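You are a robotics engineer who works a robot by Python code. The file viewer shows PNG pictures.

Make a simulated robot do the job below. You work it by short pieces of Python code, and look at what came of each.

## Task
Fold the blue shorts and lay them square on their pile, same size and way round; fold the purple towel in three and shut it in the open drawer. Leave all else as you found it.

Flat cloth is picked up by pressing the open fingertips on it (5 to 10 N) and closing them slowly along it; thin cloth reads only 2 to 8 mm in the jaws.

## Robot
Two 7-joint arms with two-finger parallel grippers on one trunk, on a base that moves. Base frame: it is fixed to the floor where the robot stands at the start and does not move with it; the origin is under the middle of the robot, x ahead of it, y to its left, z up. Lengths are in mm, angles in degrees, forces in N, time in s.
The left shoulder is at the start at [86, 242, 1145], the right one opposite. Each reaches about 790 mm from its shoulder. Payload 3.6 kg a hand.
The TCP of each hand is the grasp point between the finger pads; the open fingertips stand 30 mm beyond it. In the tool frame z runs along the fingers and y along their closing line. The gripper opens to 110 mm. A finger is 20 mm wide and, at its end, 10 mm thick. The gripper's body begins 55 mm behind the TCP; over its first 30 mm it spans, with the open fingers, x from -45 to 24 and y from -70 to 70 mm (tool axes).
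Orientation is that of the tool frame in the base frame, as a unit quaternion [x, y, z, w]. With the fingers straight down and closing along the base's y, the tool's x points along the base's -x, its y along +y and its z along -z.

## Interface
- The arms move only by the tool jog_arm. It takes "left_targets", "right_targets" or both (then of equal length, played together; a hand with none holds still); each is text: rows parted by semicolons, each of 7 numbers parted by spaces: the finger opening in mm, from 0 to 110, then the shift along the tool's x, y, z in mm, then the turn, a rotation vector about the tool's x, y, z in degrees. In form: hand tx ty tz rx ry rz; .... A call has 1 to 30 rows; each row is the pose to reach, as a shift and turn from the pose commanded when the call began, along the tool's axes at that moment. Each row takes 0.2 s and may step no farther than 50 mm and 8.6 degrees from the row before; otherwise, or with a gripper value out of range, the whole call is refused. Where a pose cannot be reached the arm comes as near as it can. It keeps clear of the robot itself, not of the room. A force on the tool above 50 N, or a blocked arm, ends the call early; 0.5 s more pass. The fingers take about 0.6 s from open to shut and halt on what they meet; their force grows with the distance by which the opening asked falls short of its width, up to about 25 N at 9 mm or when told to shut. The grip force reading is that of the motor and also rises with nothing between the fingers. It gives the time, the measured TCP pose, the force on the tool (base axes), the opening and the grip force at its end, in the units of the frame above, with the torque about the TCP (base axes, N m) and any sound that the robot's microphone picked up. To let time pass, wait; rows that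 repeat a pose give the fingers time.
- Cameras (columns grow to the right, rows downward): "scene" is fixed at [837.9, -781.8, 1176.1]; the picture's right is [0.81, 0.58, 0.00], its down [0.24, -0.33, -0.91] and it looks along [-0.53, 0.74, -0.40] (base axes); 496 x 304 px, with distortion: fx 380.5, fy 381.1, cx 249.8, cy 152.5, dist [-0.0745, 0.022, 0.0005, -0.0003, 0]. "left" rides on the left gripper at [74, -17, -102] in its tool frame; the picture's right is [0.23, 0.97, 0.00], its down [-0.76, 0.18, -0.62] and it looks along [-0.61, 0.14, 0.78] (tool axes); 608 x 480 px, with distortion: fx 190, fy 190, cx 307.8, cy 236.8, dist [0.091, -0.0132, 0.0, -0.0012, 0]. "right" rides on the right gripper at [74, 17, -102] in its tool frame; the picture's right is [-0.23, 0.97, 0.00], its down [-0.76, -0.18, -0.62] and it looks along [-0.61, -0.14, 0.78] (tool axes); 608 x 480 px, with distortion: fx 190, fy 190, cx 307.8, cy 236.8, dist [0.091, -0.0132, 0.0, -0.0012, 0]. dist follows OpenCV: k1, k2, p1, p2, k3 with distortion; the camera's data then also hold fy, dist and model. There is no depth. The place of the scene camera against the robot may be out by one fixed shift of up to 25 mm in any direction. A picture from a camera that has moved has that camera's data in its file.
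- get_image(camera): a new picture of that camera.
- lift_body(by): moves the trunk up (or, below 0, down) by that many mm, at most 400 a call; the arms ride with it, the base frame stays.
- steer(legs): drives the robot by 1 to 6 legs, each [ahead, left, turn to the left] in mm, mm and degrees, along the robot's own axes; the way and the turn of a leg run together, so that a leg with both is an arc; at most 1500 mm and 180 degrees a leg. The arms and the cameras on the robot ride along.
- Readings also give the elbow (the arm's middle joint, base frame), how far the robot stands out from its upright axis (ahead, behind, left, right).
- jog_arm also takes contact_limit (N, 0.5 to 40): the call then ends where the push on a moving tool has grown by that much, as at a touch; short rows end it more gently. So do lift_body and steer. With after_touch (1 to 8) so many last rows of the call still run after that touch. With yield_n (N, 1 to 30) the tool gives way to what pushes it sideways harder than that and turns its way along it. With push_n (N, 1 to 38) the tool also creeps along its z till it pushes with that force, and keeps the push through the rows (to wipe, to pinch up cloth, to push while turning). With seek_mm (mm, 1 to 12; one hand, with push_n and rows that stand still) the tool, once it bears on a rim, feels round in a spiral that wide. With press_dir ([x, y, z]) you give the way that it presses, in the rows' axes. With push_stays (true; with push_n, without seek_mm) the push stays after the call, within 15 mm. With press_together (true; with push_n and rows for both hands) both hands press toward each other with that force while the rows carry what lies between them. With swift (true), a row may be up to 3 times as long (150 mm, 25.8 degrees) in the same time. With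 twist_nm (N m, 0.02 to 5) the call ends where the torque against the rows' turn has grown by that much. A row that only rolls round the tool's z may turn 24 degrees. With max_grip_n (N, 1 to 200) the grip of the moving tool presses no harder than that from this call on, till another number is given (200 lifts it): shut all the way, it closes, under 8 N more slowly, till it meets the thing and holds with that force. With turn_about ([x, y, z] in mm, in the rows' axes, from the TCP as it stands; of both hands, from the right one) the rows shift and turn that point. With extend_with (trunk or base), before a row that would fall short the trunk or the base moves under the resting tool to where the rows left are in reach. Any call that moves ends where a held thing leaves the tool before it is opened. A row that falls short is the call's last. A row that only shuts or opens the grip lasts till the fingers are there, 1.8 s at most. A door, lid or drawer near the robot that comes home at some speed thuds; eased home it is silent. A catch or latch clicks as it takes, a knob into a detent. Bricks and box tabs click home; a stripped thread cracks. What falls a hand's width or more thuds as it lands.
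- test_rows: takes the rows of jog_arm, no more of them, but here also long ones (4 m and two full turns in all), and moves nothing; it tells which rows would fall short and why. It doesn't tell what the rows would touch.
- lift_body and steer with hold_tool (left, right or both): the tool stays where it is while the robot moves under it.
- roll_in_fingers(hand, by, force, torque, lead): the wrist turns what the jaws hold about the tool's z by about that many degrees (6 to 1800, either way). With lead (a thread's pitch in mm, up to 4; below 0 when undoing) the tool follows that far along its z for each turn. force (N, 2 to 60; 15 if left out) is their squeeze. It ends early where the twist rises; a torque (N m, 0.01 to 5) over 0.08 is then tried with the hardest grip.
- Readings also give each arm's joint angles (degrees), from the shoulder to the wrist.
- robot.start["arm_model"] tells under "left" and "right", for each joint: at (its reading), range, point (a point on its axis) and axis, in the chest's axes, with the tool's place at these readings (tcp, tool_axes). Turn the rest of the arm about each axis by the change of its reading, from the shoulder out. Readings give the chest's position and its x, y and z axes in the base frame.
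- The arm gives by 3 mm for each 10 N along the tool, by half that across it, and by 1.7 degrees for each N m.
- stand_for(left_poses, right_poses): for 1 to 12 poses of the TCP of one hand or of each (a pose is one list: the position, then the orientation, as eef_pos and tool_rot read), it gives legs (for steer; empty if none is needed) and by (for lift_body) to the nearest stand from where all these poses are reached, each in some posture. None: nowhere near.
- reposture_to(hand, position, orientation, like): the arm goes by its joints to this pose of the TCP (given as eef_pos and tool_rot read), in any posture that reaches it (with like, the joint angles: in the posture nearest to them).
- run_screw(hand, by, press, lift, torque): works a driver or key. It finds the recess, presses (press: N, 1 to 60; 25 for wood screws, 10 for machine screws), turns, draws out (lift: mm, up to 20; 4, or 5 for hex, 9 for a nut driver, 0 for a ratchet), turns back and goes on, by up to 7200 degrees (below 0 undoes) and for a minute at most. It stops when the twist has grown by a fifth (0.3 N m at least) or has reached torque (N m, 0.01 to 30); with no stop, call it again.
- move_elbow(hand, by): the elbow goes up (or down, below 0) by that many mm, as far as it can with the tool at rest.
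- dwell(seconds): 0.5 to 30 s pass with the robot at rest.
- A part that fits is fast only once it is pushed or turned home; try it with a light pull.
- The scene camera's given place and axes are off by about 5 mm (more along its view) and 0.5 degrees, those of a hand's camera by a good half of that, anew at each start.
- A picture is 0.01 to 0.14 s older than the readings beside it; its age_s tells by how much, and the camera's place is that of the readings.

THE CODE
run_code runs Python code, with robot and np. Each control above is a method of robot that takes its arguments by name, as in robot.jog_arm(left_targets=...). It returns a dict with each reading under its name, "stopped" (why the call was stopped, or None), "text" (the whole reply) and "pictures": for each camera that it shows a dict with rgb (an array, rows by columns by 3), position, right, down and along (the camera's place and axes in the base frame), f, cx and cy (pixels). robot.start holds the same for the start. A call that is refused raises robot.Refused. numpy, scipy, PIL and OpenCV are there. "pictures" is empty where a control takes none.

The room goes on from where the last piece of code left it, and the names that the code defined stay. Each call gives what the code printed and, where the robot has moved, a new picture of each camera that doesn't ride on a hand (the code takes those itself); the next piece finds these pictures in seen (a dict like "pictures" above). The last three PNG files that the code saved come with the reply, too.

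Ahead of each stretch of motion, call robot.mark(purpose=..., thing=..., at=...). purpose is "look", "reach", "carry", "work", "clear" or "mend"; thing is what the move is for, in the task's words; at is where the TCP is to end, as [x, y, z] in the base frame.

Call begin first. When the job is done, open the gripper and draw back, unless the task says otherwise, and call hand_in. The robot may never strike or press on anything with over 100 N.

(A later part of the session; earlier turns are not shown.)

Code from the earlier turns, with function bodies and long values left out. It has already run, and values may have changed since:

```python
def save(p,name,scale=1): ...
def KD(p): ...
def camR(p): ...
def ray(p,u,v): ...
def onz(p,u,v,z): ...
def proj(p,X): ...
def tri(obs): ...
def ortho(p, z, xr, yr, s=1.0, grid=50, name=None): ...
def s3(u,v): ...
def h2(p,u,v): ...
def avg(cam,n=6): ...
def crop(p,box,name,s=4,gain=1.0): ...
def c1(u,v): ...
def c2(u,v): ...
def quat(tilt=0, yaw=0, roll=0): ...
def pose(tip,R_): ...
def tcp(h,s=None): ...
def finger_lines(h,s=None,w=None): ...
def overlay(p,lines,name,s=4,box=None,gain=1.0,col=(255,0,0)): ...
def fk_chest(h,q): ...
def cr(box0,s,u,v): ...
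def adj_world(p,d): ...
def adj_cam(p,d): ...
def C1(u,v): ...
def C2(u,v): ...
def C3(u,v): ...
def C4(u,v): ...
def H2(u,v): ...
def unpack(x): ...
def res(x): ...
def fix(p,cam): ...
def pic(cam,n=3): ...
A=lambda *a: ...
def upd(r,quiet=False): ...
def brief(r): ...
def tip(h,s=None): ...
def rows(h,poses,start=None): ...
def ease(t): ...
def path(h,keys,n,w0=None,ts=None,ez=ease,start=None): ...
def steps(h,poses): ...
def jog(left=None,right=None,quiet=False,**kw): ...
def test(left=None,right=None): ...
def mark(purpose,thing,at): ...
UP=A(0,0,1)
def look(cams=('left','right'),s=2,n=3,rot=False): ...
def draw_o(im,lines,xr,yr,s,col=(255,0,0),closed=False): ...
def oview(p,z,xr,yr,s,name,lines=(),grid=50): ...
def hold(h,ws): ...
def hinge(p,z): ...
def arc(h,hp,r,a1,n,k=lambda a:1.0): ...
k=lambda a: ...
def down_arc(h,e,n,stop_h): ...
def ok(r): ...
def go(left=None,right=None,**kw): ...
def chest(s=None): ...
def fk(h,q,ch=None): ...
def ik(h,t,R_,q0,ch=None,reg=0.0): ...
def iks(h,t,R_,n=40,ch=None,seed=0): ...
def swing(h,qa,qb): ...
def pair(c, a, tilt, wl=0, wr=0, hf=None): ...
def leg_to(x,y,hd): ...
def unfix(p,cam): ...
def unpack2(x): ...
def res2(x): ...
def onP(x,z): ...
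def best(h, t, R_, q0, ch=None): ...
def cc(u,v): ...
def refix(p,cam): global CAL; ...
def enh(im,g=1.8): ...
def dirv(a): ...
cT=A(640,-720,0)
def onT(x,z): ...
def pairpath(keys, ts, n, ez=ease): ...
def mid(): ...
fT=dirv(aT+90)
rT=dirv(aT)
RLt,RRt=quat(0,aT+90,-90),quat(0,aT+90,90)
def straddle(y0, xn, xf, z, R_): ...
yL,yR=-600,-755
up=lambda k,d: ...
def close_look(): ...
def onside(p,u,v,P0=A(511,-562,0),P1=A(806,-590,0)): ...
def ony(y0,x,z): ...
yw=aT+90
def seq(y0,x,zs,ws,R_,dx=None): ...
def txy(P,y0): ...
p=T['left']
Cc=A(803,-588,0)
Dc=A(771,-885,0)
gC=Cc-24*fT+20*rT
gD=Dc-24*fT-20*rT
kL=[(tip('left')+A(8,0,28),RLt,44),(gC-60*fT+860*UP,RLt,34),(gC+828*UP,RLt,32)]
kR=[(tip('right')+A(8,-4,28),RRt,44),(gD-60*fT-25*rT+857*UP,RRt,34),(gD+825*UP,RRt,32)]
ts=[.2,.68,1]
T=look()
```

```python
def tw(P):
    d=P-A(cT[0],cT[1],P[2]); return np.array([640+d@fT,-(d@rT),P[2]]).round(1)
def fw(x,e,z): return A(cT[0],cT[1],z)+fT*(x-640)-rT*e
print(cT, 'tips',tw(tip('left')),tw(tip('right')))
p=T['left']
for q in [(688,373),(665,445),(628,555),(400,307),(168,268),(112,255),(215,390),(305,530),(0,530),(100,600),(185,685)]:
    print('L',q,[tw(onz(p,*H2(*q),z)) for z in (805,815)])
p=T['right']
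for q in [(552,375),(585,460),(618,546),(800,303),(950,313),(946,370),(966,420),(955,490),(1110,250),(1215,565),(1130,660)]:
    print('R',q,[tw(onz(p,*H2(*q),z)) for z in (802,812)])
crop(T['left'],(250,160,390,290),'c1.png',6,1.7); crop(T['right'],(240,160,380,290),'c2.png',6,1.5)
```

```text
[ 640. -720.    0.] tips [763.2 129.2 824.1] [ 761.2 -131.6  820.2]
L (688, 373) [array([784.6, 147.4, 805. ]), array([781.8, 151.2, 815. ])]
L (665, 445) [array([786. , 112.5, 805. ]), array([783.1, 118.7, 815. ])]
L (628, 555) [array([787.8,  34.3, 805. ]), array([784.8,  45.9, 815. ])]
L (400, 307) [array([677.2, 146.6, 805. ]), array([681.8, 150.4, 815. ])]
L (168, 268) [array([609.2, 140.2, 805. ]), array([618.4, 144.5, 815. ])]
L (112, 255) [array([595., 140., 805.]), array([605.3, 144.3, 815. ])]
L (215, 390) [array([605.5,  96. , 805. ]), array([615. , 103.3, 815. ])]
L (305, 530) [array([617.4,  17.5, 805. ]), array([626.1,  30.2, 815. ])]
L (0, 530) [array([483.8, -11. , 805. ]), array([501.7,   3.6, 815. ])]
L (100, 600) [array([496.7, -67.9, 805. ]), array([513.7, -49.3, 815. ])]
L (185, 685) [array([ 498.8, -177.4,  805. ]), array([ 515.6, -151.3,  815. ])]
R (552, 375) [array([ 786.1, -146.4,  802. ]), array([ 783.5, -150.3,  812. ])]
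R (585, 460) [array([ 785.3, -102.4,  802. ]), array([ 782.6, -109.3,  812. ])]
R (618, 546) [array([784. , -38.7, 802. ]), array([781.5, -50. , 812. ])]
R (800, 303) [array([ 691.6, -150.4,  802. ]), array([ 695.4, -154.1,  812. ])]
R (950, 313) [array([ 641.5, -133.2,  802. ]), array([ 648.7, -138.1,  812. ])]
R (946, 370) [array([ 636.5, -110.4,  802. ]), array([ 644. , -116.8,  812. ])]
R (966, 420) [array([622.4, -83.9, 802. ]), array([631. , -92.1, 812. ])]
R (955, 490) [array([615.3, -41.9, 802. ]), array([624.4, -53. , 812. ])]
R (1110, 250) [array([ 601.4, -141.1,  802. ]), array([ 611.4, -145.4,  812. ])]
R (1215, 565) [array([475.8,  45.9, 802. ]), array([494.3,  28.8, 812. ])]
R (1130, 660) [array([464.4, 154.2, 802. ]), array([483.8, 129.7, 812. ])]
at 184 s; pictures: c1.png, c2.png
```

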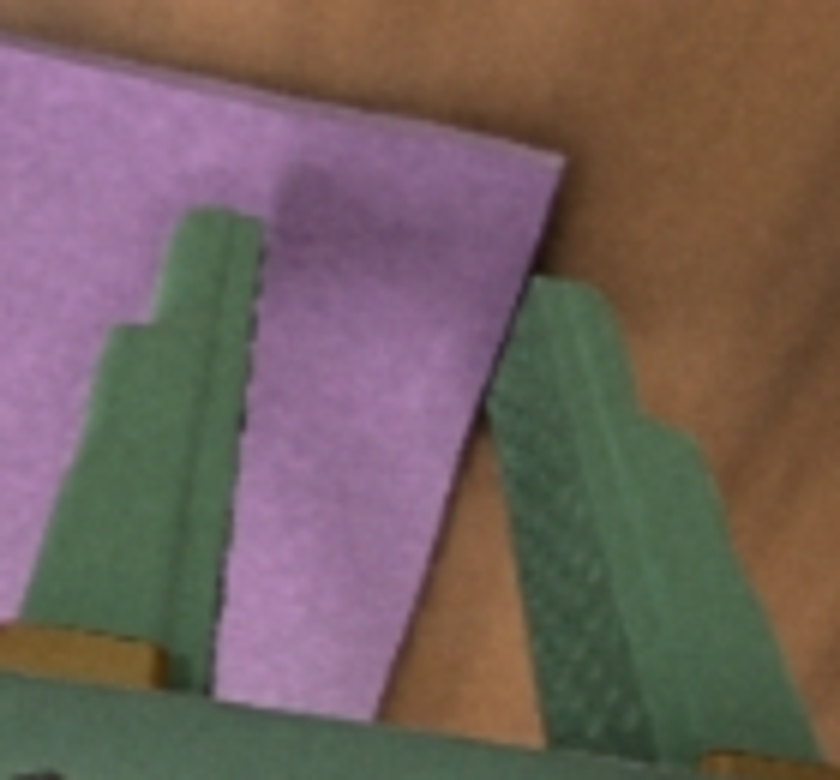

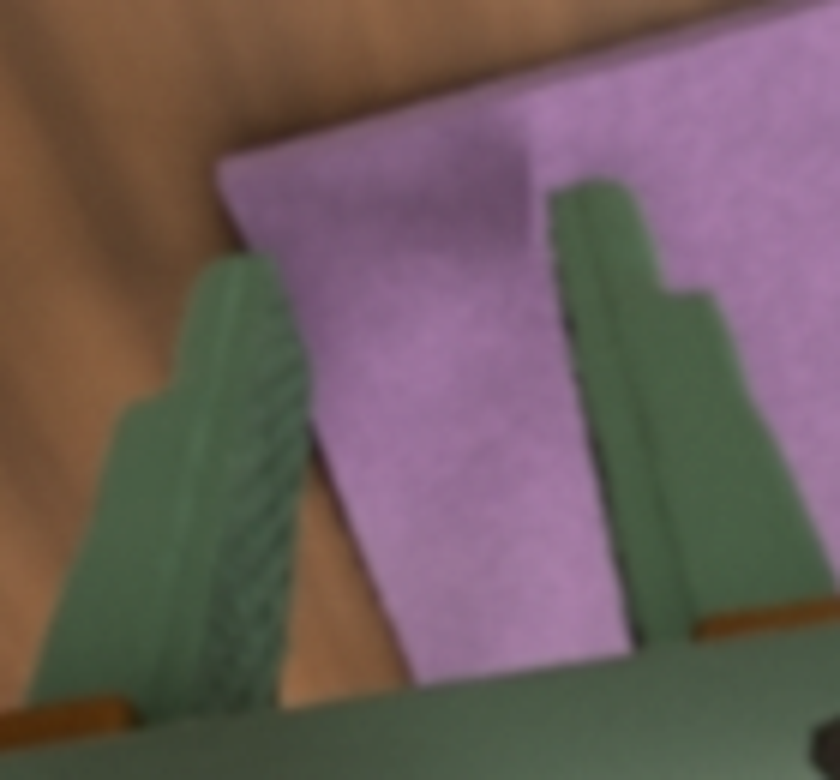

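```python
mark('reach','purple towel',fw(762.5,128,835))
go(path('left',[(fw(762.5,128,809.5),RLt,29)],4),path('right',[(fw(762.5,-129,806),RRt,29)],4))
jog(hold('left',[29]*5),hold('right',[29]*5),push_n=11)
print(tw(tip('left')),tw(tip('right')))
T=close_look()
```

```text
L steps (np.float64(4.4), np.float64(0.2))
R steps (np.float64(4.3), np.float64(0.2))
every row is in reach
t 185.3 stopped: None
  left [775.2, -605.6, 839.4] tip [ 775.2 -605.6  809.4] F [0.5, 0.7, 0.1] w 28.6 g 0.2 q [83, 12, -76, 50, 103, -104, -23]
  right [749.4, -861.0, 836.0] tip [ 749.4 -861.   806. ] F [-2.5, 2.2, 3.0] w 29.9 g 0.1 q [93, 13, -102, 53, -114, 89, 107]
  | left joints allow a turn about the tool's z of: [150.0, -200.0] | right joints allow a turn about the tool's z of: [70.0, -280.0] | robot x, y, heading: [139.5, -694.7, -3.9] | chest position: [202.2, -701.7, 1149.7]
t 186.9 stopped: None
  left [775.4, -605.9, 835.9] tip [ 775.6 -605.9  805.9] F [2.7, 1.7, 9.9] w 28.6 g 0.0 q [82, 12, -76, 49, 102, -104, -24]
  right [748.5, -860.7, 831.5] tip [ 748.5 -860.6  801.5] F [-2.3, 2.9, 10.6] w 28.5 g 0.6 q [93, 12, -102, 52, -114, 88, 106]
  | left joints allow a turn about the tool's z of: [150.0, -200.0] | right joints allow a turn about the tool's z of: [70.0, -280.0] | robot x, y, heading: [139.6, -694.7, -3.9] | chest position: [200.6, -701.7, 1150.1]
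[763.3 127.2 805.9] [ 762.2 -128.9  801.5]
at 187 s; pictures: scene, c1.png, c2.png
```

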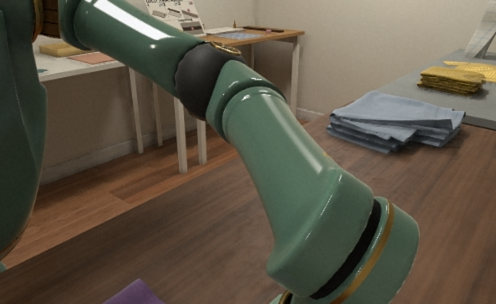

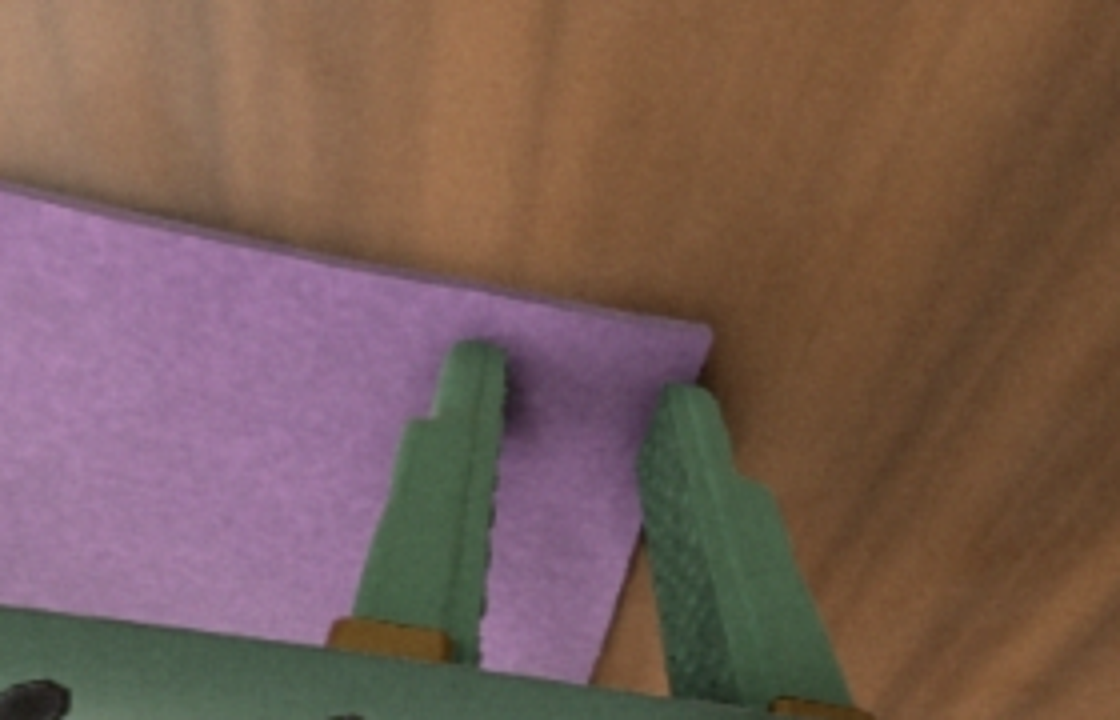

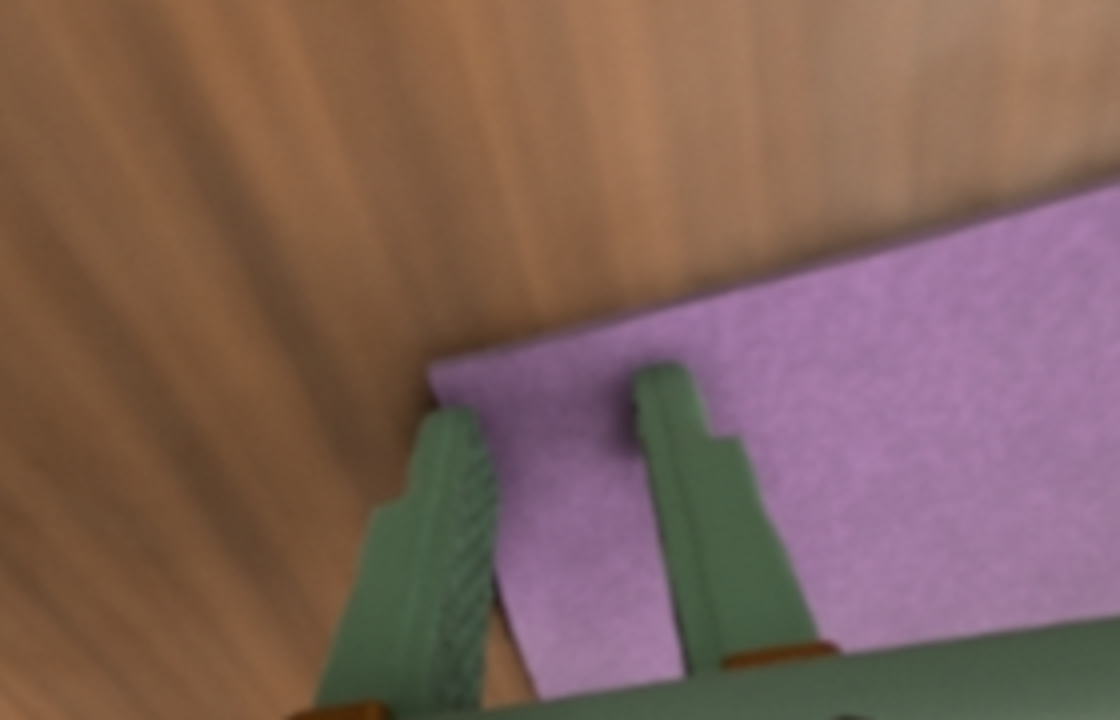

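```python
ws=[25,21,17,13,9,5,0,0]
def closing(h,w0,ws,d):
    p0,R_=tip(h),tcp(h)[1]
    return [(p0+d*(w0-max(w,5))/2,R_,w) for w in ws]
mark('reach','purple towel',tcp('left')[0]-12*fT)
jog(closing('left',29,ws,-fT),closing('right',29,ws,-fT),push_n=11)
print(tw(tip('left')),tw(tip('right')))
T=close_look()
```

```text
t 188.9 stopped: None
  left [764.0, -605.5, 835.7] tip [ 764.3 -605.8  805.7] F [2.9, 0.1, 12.1] w 6.7 g 18.7 q [82, 15, -76, 56, 103, -104, -20]
  right [737.8, -859.6, 831.7] tip [ 737.9 -859.6  801.7] F [-0.5, 1.4, 9.6] w 0.0 g 16.2 q [93, 14, -102, 58, -115, 88, 110]
  | left joints allow a turn about the tool's z of: [150.0, -200.0] | right joints allow a turn about the tool's z of: [80.0, -280.0] | robot x, y, heading: [139.6, -694.8, -3.9] | chest position: [200.8, -702.0, 1150.0]
[752.1 126.2 805.7] [ 751.5 -129.   801.7]
at 189 s; pictures: scene, c1.png, c2.png
```

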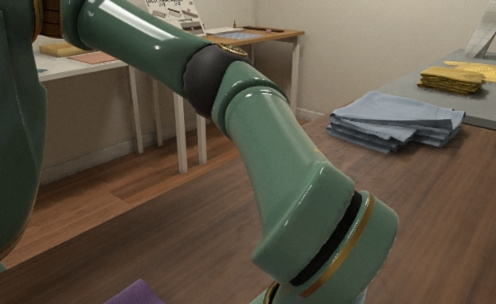

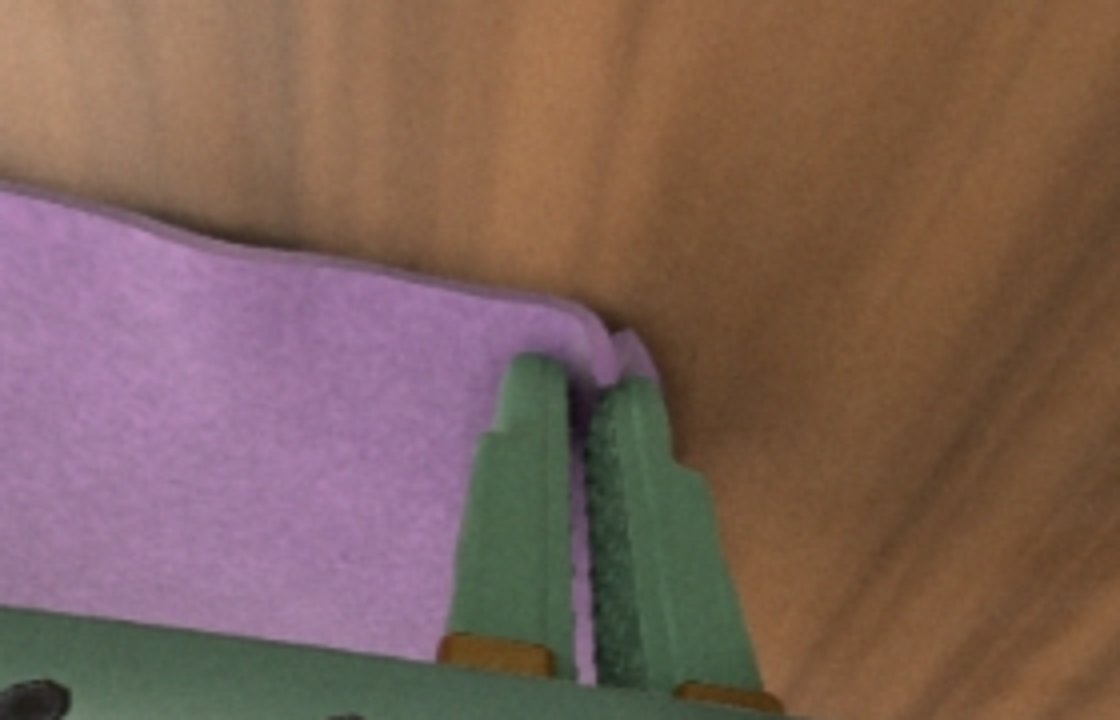

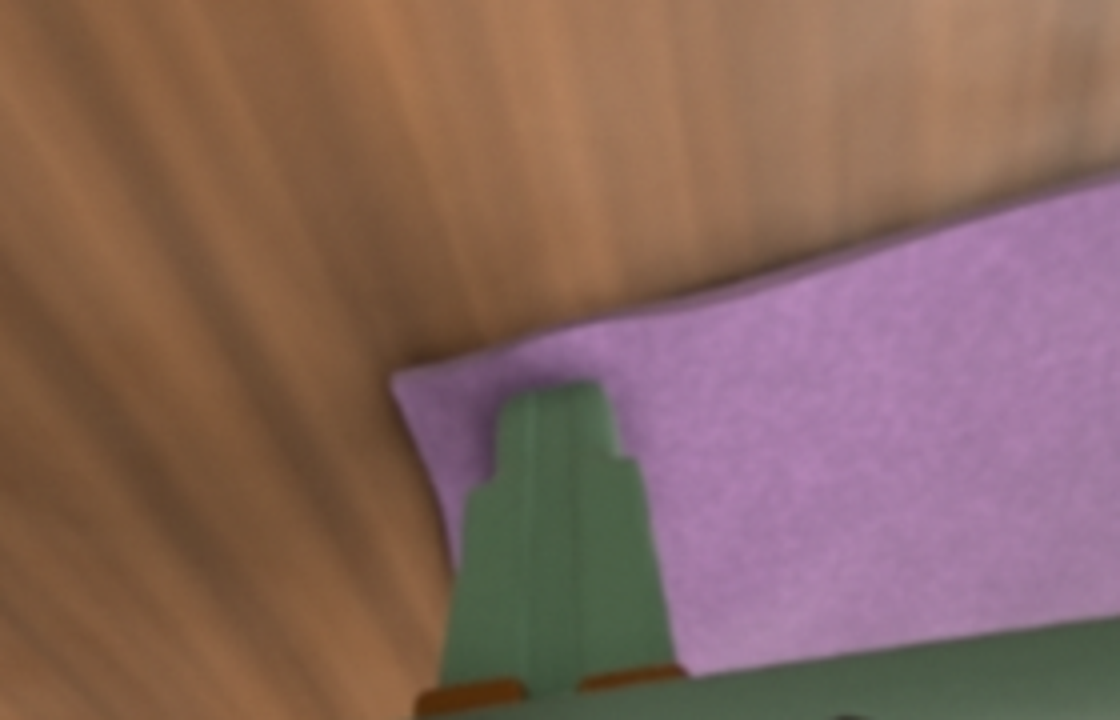

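```python
p=T['right']
ed=[tw(onz(p,*cr((170,100),4,*q),802)) for q in [(392,377),(435,490),(455,565)]]; print(ed)
xe=ed[1][0]; w0=36; xc=xe-9-w0/2; print(xc)
mark('mend','purple towel',fw(xc,-129,832))
go(None,path('right',[(fw((xc+751.5)/2,-129,811),RRt,w0*.7),(fw(xc,-129,805),RRt,w0)],5,ts=[.5,1]))
jog(None,hold('right',[w0]*5),push_n=14)
jog(None,closing('right',w0,[32,28,24,20,16,12,8,4,0,0],-fT*.7),push_n=14)
print(tw(tip('left')),tw(tip('right')))
T=close_look()
```

```text
[array([ 778.8, -147.3,  802. ]), array([ 779.3, -122.2,  802. ]), array([ 781.5, -102.5,  802. ])]
752.3
R steps (np.float64(4.6), np.float64(0.1))
every row is in reach
t 190.4 stopped: None
  left [764.0, -605.6, 835.7] tip [ 764.3 -605.9  805.7] F [2.8, 0.0, 12.0] w 6.7 g 18.5 q [82, 15, -76, 56, 103, -104, -20]
  right [737.8, -859.9, 832.3] tip [ 737.7 -859.9  802.3] F [-2.7, 1.4, 5.6] w 35.7 g 0.0 q [93, 14, -102, 57, -114, 88, 109]
  | right joints allow a turn about the tool's z of: [70.0, -280.0] | robot x, y, heading: [139.5, -694.8, -3.9] | chest position: [200.9, -702.2, 1150.1]
t 191.5 stopped: None
  left [763.6, -605.5, 835.7] tip [ 763.9 -605.8  805.7] F [3.2, 0.0, 11.5] w 6.6 g 18.8 q [82, 15, -76, 56, 103, -104, -20]
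  right [737.8, -860.1, 831.2] tip [ 737.7 -860.1  801.2] F [-3.4, 1.3, 14.8] w 35.8 g 0.1 q [93, 14, -102, 57, -114, 88, 109]
  | right joints allow a turn about the tool's z of: [70.0, -280.0] | robot x, y, heading: [139.6, -694.8, -3.9] | chest position: [200.2, -702.0, 1150.1]
t 194.2 stopped: None
  left [763.6, -605.6, 835.8] tip [ 763.9 -605.9  805.8] F [3.1, -0.7, 10.9] w 6.6 g 18.5 q [82, 15, -76, 56, 103, -104, -20]
  right [728.8, -858.6, 831.3] tip [ 729.  -858.6  801.3] F [0.7, 2.3, 16.1] w 4.5 g 24.9 q [93, 16, -102, 62, -115, 88, 112]
  | right joints allow a turn about the tool's z of: [60.0, -280.0] | robot x, y, heading: [139.6, -694.7, -3.9] | chest position: [200.5, -701.9, 1150.1]
[751.7 126.  805.8] [ 742.5 -128.9  801.3]
at 194 s; pictures: scene, c1.png, c2.png
```

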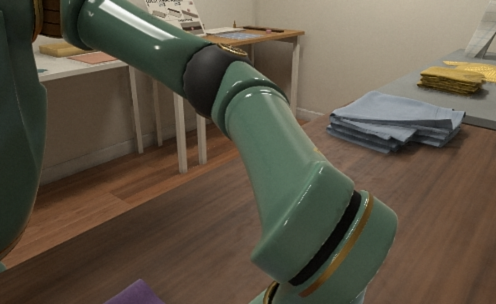

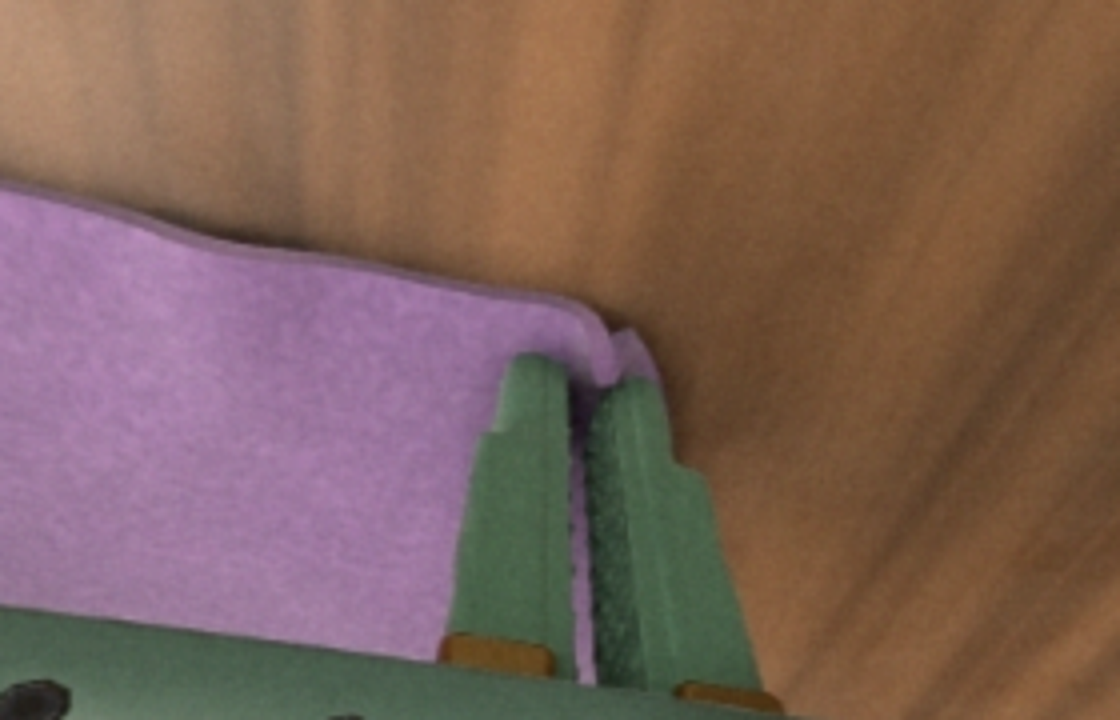

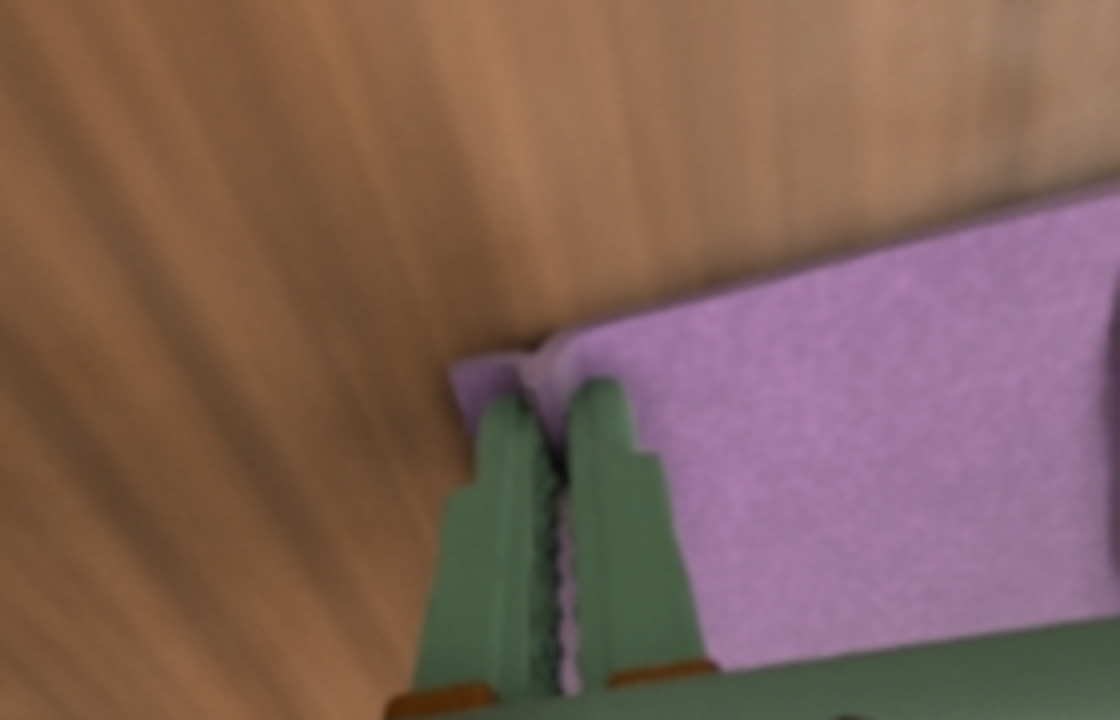

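```python
def qs(t): return quat(t,yw,-90),quat(t,yw,90)
def keys(rows_):
    L=[(fw(xl,126,z+3),qs(t)[0],0) for xl,xr,z,t in rows_]; R=[(fw(xr,-128,z),qs(t)[1],0) for xl,xr,z,t in rows_]; return L,R
kL,kR=keys([(738,731,826,0),(698,694,868,0),(648,648,892,4),(600,602,874,12),(562,566,848,18)])
ts=[.13,.37,.6,.81,1]
L=path('left',kL,16,ts=ts); R=path('right',kR,16,ts=ts)
mark('work','purple towel',kL[-1][0]+A(-9,0,28))
go(L,R)
T=look()
```

```text
L steps (np.float64(20.5), np.float64(2.8))
R steps (np.float64(19.3), np.float64(2.8))
every row is in reach
t 197.9 stopped: None
  left [565.5, -586.1, 874.8] tip [ 574.5 -586.7  846.2] F [0.7, 0.6, -0.1] w 3.4 g 25.6 q [80, 41, -87, 130, 89, -110, 31]
  right [543.7, -838.2, 872.7] tip [ 552.5 -839.1  844. ] F [-2.3, 1.2, 3.0] w 4.5 g 25.3 q [99, 34, -108, 128, -149, 95, 163]
  | left joints allow a turn about the tool's z of: [200.0, -140.0] | right joints allow a turn about the tool's z of: [20.0, -360.0] | robot x, y, heading: [139.5, -694.7, -3.9] | chest position: [202.1, -701.7, 1149.7]
at 198 s; pictures: scene, left.png, right.png
```

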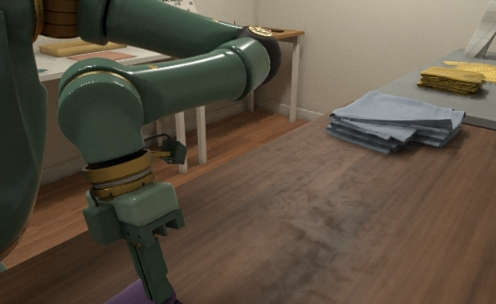

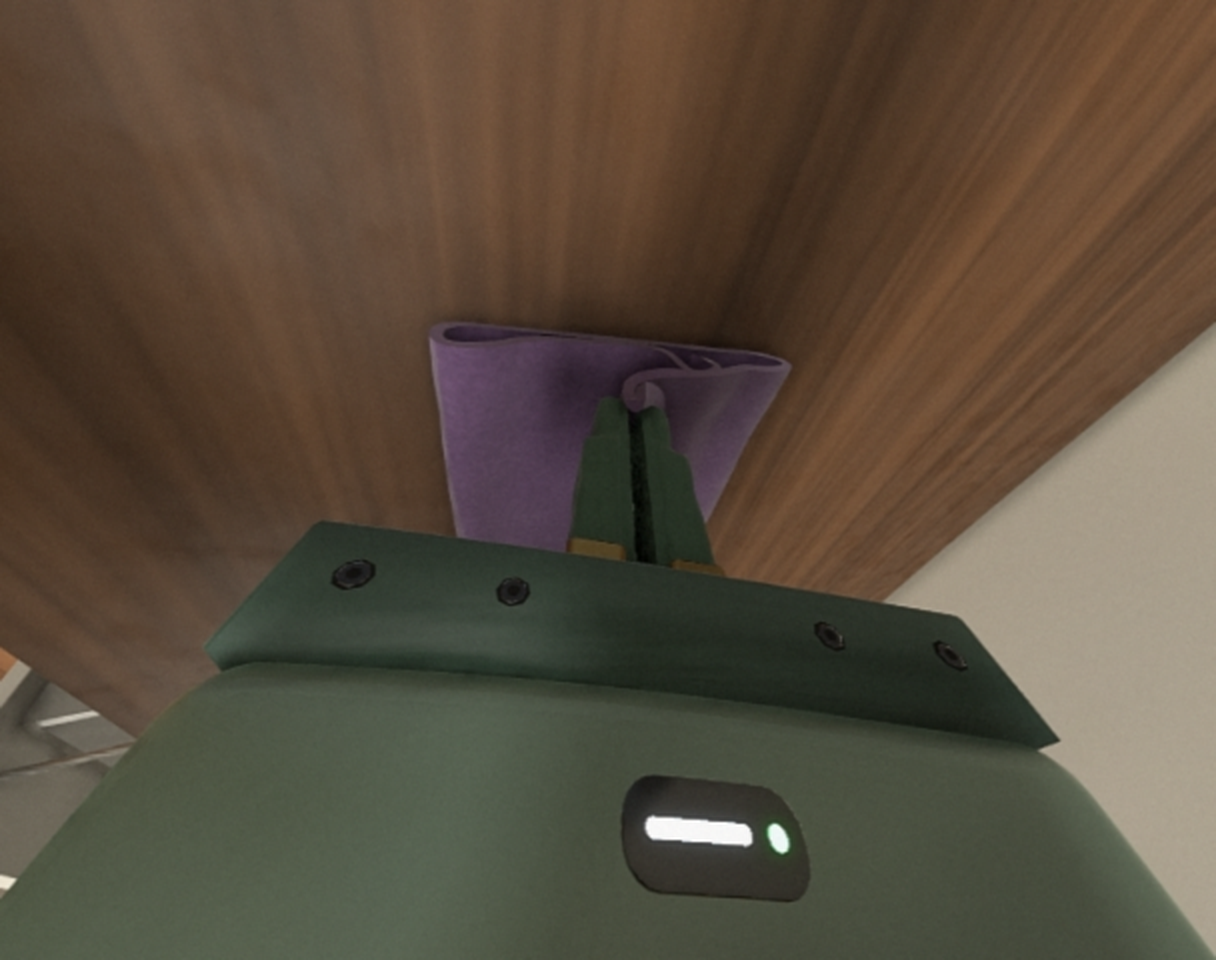

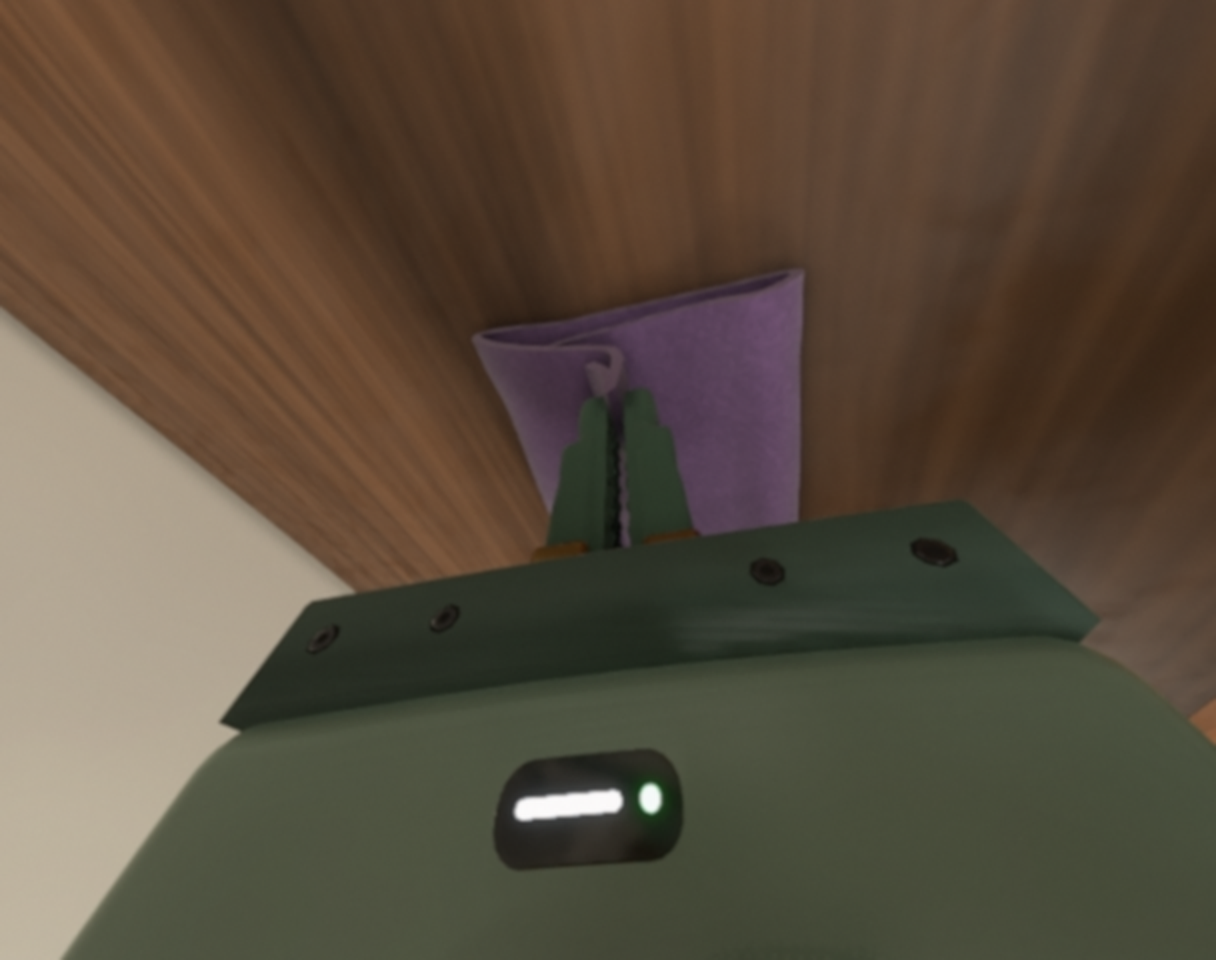

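```python
def side(p,u,v,eta):
    o,d=ray(p,u,v); n=-rT; P0=fw(640,eta,0)
    return tw(o+d*((P0-o)@n)/(d@n))
crop(T['left'],(205,145,405,225),'c1.png',6,1.9); crop(T['right'],(225,125,425,215),'c2.png',6,1.7)
for q in [(430,335),(470,323),(700,344),(770,353),(792,366),(740,371),(660,374),(624,390),(640,408),(660,400),(722,366),(690,365)]:
    print('L',q,side(T['left'],*H2(*q),146),tw(onz(T['left'],*H2(*q),812)))
for q in [(803,272),(700,290),(500,328),(474,340),(520,346),(610,347),(622,365),(605,390),(590,368),(550,345)]:
    print('R',q,side(T['right'],*H2(*q),-148),tw(onz(T['right'],*H2(*q),809)))
print(tw(tip('left')),tw(tip('right')))
```

```text
L (430, 335) [495.6 146.  831.1] [494.5 138.4 812. ]
L (470, 323) [507.3 146.  816. ] [507.4 144.6 812. ]
L (700, 344) [607.9 146.  805.1] [603.3 148.3 812. ]
L (770, 353) [648.2 146.  806.4] [643.  147.9 812. ]
L (792, 366) [650.6 146.  821.1] [660.2 142.6 812. ]
L (740, 371) [613.3 146.  832.5] [630.8 137.7 812. ]
L (660, 374) [571.1 146.  842.4] [588.3 132.8 812. ]
L (624, 390) [551.8 146.  857.1] [572.7 123.6 812. ]
L (640, 408) [553.4 146.  868.2] [583.4 114.7 812. ]
L (660, 400) [562.7 146.  862.3] [592.7 119.7 812. ]
L (722, 366) [606.3 146.  829. ] [619.4 139.4 812. ]
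L (690, 365) [589.5 146.  831.2] [602.1 138.4 812. ]
R (803, 272) [ 501.9 -148.   776.5] [ 503.7 -157.1  809. ]
R (700, 290) [ 542.5 -148.   774.2] [ 536.8 -157.6  809. ]
R (500, 328) [ 647.  -148.   783.1] [ 627.4 -155.5  809. ]
R (474, 340) [ 654.7 -148.   796.9] [ 644.3 -151.8  809. ]
R (520, 346) [ 617.8 -148.   813.2] [ 620.9 -146.5  809. ]
R (610, 347) [ 569.3 -148.   826.6] [ 576.8 -141.3  809. ]
R (622, 365) [ 559.3 -148.   843.9] [ 573.3 -132.6  809. ]
R (605, 390) [ 559.9 -148.   861. ] [ 584.7 -121.2  809. ]
R (590, 368) [ 571.5 -148.   843.7] [ 589.1 -132.8  809. ]
R (550, 345) [ 600.7 -148.   816.5] [ 605.3 -145.3  809. ]
[561.4 126.  846.2] [ 565.  -127.4  844. ]
at 198 s; pictures: c1.png, c2.png
```

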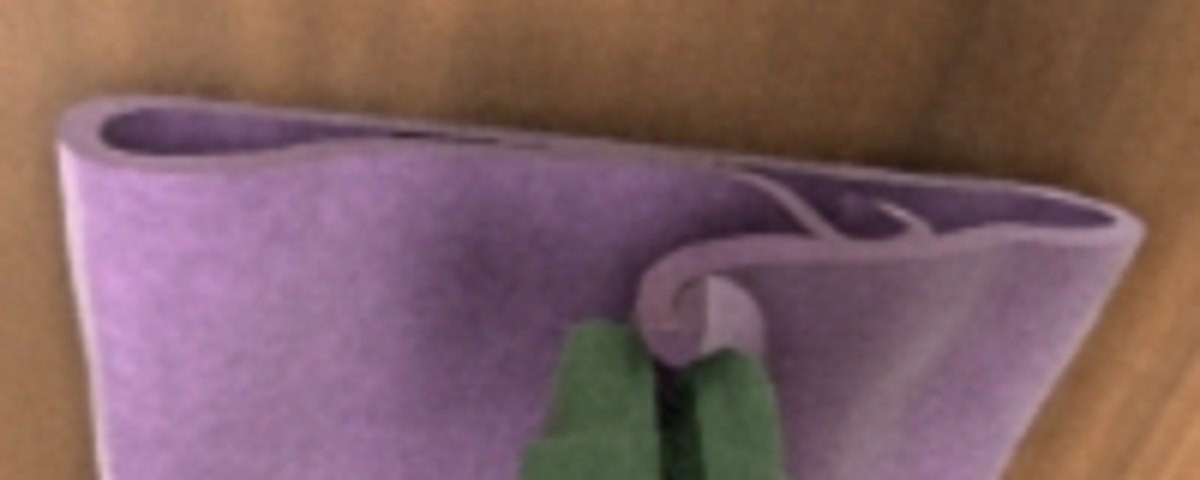

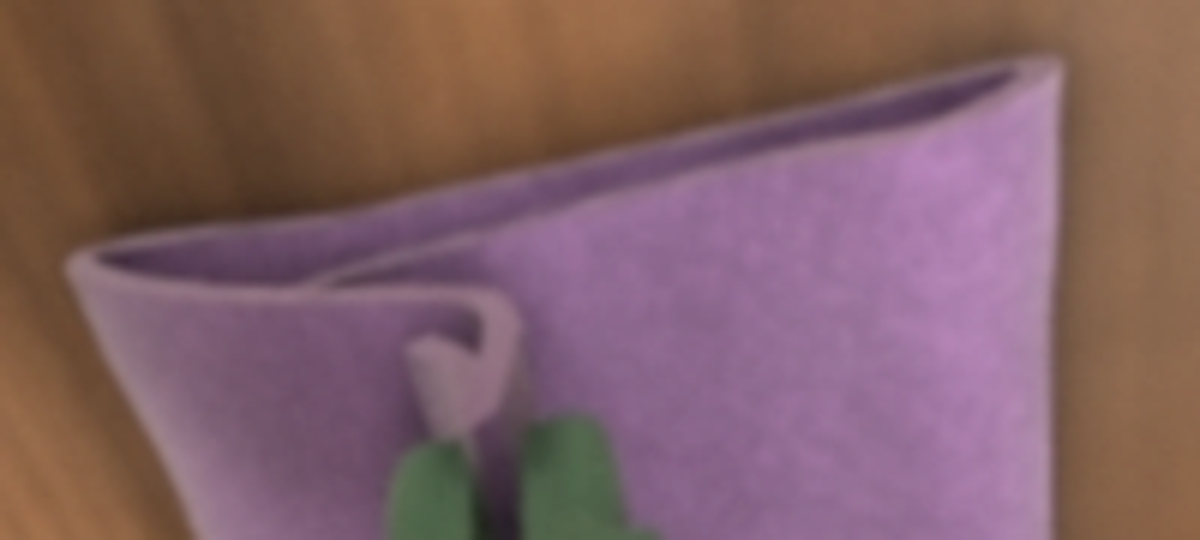

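```python
kL=(fw(539,126,828),qs(32)[0],0); kR=(fw(548,-128,824),qs(25)[1],0)
L=path('left',[kL],5); R=path('right',[kR],5)
L+= [(kL[0],kL[1],w) for w in (14,26)]; R+=[(kR[0],kR[1],w) for w in (14,26)]
mark('work','purple towel',kL[0]+A(-15,0,26))
go(L,R)
T=look()
crop(T['left'],(205,145,425,245),'c1.png',5,1.9)
```

```text
L steps (np.float64(9.0), np.float64(3.6))
R steps (np.float64(7.4), np.float64(1.9))
every row is in reach
t 199.7 stopped: None
  left [536.7, -583.0, 853.4] tip [ 552.6 -584.5  828. ] F [0.3, 0.8, 0.4] w 25.4 g 0.0 q [72, 43, -94, 140, 64, -115, 42]
  right [525.4, -837.2, 852.4] tip [ 537.8 -838.4  825.1] F [-2.6, 1.3, 3.3] w 26.2 g 0.1 q [98, 31, -115, 133, -164, 98, 173]
  | left joints allow a turn about the tool's z of: [240.0, -200.0] | right joints allow a turn about the tool's z of: [0.0, -360.0] | robot x, y, heading: [139.5, -694.8, -3.9] | chest position: [202.2, -701.9, 1148.6]
at 200 s; pictures: scene, left.png, right.png, c1.png
```

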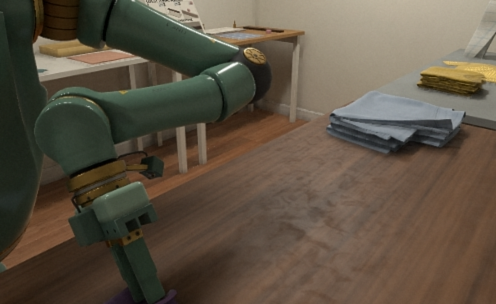

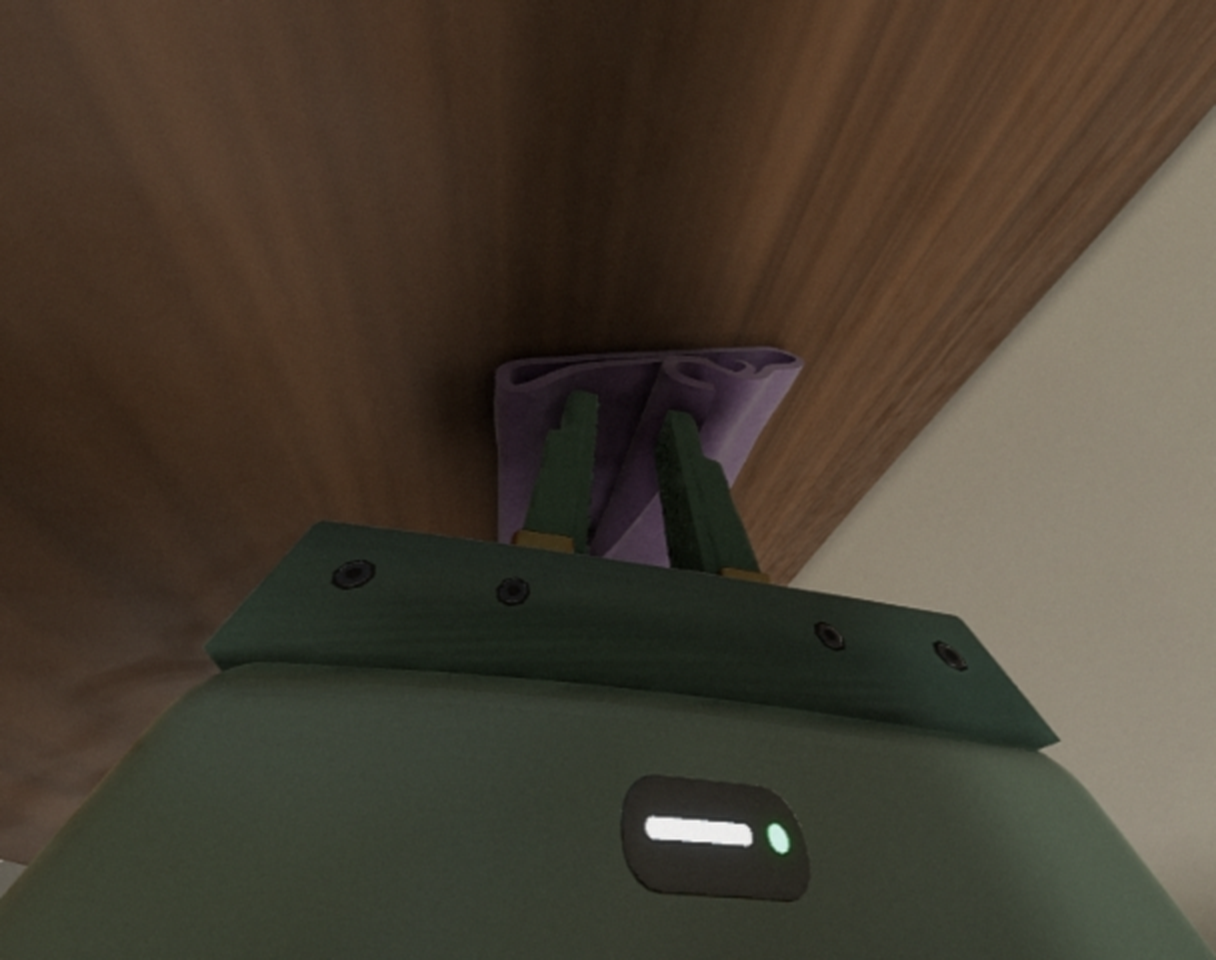

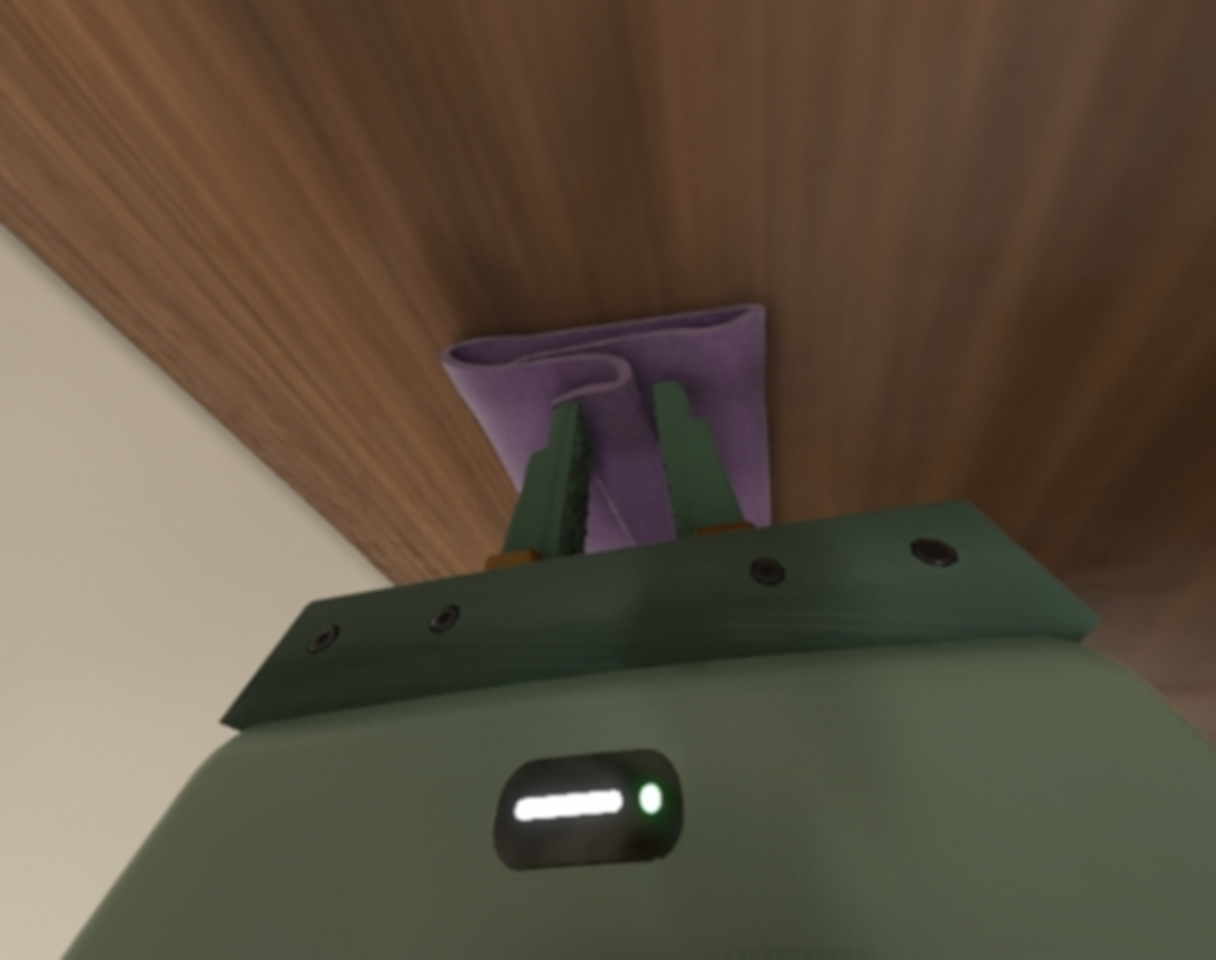

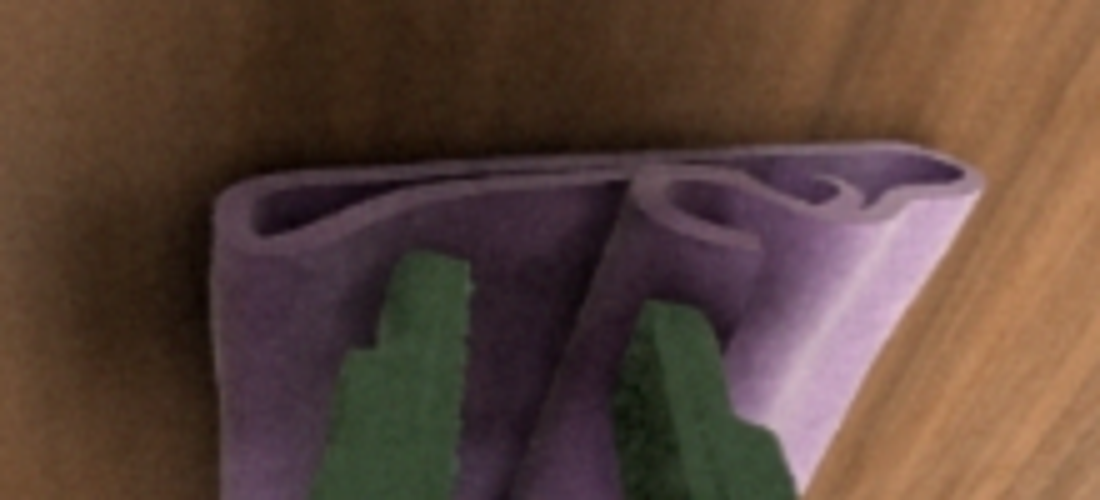

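```python
crop(T['right'],(210,140,400,280),'c2.png',6,1.7); crop(T['left'],(235,160,415,290),'c1.png',6,2.1)
for q in [(495,372),(520,358),(660,352),(770,347),(803,361),(770,366),(750,377),(720,364),(690,359),(666,362),(675,378),(712,388),(700,430),(660,495),(605,555),(630,450),(595,530),(498,540)]:
    print('L',q,side(T['left'],*H2(*q),146),tw(onz(T['left'],*H2(*q),815)),tw(onz(T['left'],*H2(*q),835)))
for q in [(764,307),(700,315),(480,338),(443,355),(470,368),(540,364),(600,355),(628,368),(615,387),(553,402),(595,480),(635,543),(650,430),(770,520)]:
    print('R',q,side(T['right'],*H2(*q),-150),tw(onz(T['right'],*H2(*q),812)),tw(onz(T['right'],*H2(*q),832)))
print(tw(tip('left')),tw(tip('right')))
```

```text
L (495, 372) [491.1 146.  819.9] [492.8 143.5 815. ] [485.9 153.7 835. ]
L (520, 358) [502.2 146.  810.9] [500.5 147.9 815. ] [492.1 157.3 835. ]
L (660, 352) [563.4 146.  808. ] [556.9 149.2 815. ] [538.2 158.4 835. ]
L (770, 347) [638.1 146.  806.3] [624.5 149.9 815. ] [593.4 159.  835. ]
L (803, 361) [643.2 146.  823.3] [658.7 141.6 815. ] [621.3 152.2 835. ]
L (770, 366) [614.5 146.  825.8] [632.1 140.1 815. ] [599.6 151.  835. ]
L (750, 377) [591.9 146.  833.7] [620.3 135.  815. ] [590.  146.8 835. ]
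L (720, 364) [586.5 146.  821.1] [594.3 142.8 815. ] [568.8 153.2 835. ]
L (690, 359) [574.1 146.  815.3] [574.5 145.8 815. ] [552.5 155.6 835. ]
L (666, 362) [559.6 146.  817. ] [561.6 145.  815. ] [542.  154.9 835. ]
L (675, 378) [554.  146.  829.9] [569.6 137.6 815. ] [548.6 148.9 835. ]
L (712, 388) [564.6 146.  839. ] [595.7 131.  815. ] [569.9 143.5 835. ]
L (700, 430) [538.3 146.  861.3] [599.9 106.8 815. ] [573.3 123.8 835. ]
L (660, 495) [507.7 146.  881.1] [589.   64.1 815. ] [564.4  88.8 835. ]
L (605, 555) [487.1 146.  891. ] [561.4  23.3 815. ] [541.9  55.6 835. ]
L (630, 450) [510.5 146.  864.3] [556.5 102.1 815. ] [537.9 119.9 835. ]
L (595, 530) [488.3 146.  885.1] [548.7  50.1 815. ] [531.5  77.5 835. ]
L (498, 540) [471.2 146.  881.1] [496.2  64.2 815. ] [488.6  89.  835. ]
R (764, 307) [ 505.1 -150.   786.7] [ 501.4 -158.6  812. ] [ 498.5 -165.3  832. ]
R (700, 315) [ 527.5 -150.   787.7] [ 520.2 -158.3  812. ] [ 514.2 -165.1  832. ]
R (480, 338) [ 637.1 -150.   793.2] [ 616.7 -156.7  812. ] [ 595.  -163.7  832. ]
R (443, 355) [ 644.1 -150.   812.2] [ 644.4 -149.9  812. ] [ 618.2 -158.1  832. ]
R (470, 368) [ 613.9 -150.   826.5] [ 631.4 -143.3  812. ] [ 607.3 -152.5  832. ]
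R (540, 364) [ 579.3 -150.   824.4] [ 590.1 -144.4  812. ] [ 572.7 -153.4  832. ]
R (600, 355) [ 555.9 -150.   818.6] [ 560.  -147.1  812. ] [ 547.5 -155.8  832. ]
R (628, 368) [ 539.8 -150.   829.7] [ 549.3 -141.5  812. ] [ 538.6 -151.1  832. ]
R (615, 387) [ 538.9 -150.   842.2] [ 557.  -133.6  812. ] [ 545.  -144.5  832. ]
R (553, 402) [ 556.2 -150.   851.5] [ 590.8 -126.2  812. ] [ 573.3 -138.2  832. ]
R (595, 480) [ 524.8 -150.   883.5] [582.5 -80.2 812. ] [566.4 -99.7 832. ]
R (635, 543) [ 509.3 -150.   897.9] [569.6 -33.5 812. ] [555.6 -60.7 832. ]
R (650, 430) [ 519.3 -150.   863.8] [ 545.4 -113.5  812. ] [ 535.3 -127.6  832. ]
R (770, 520) [ 488.9 -150.   887.9] [497.9 -69.1 812. ] [495.5 -90.4 832. ]
[539.4 125.9 828. ] [ 550.3 -128.1  825.1]
at 200 s; pictures: c2.png, c1.png
```

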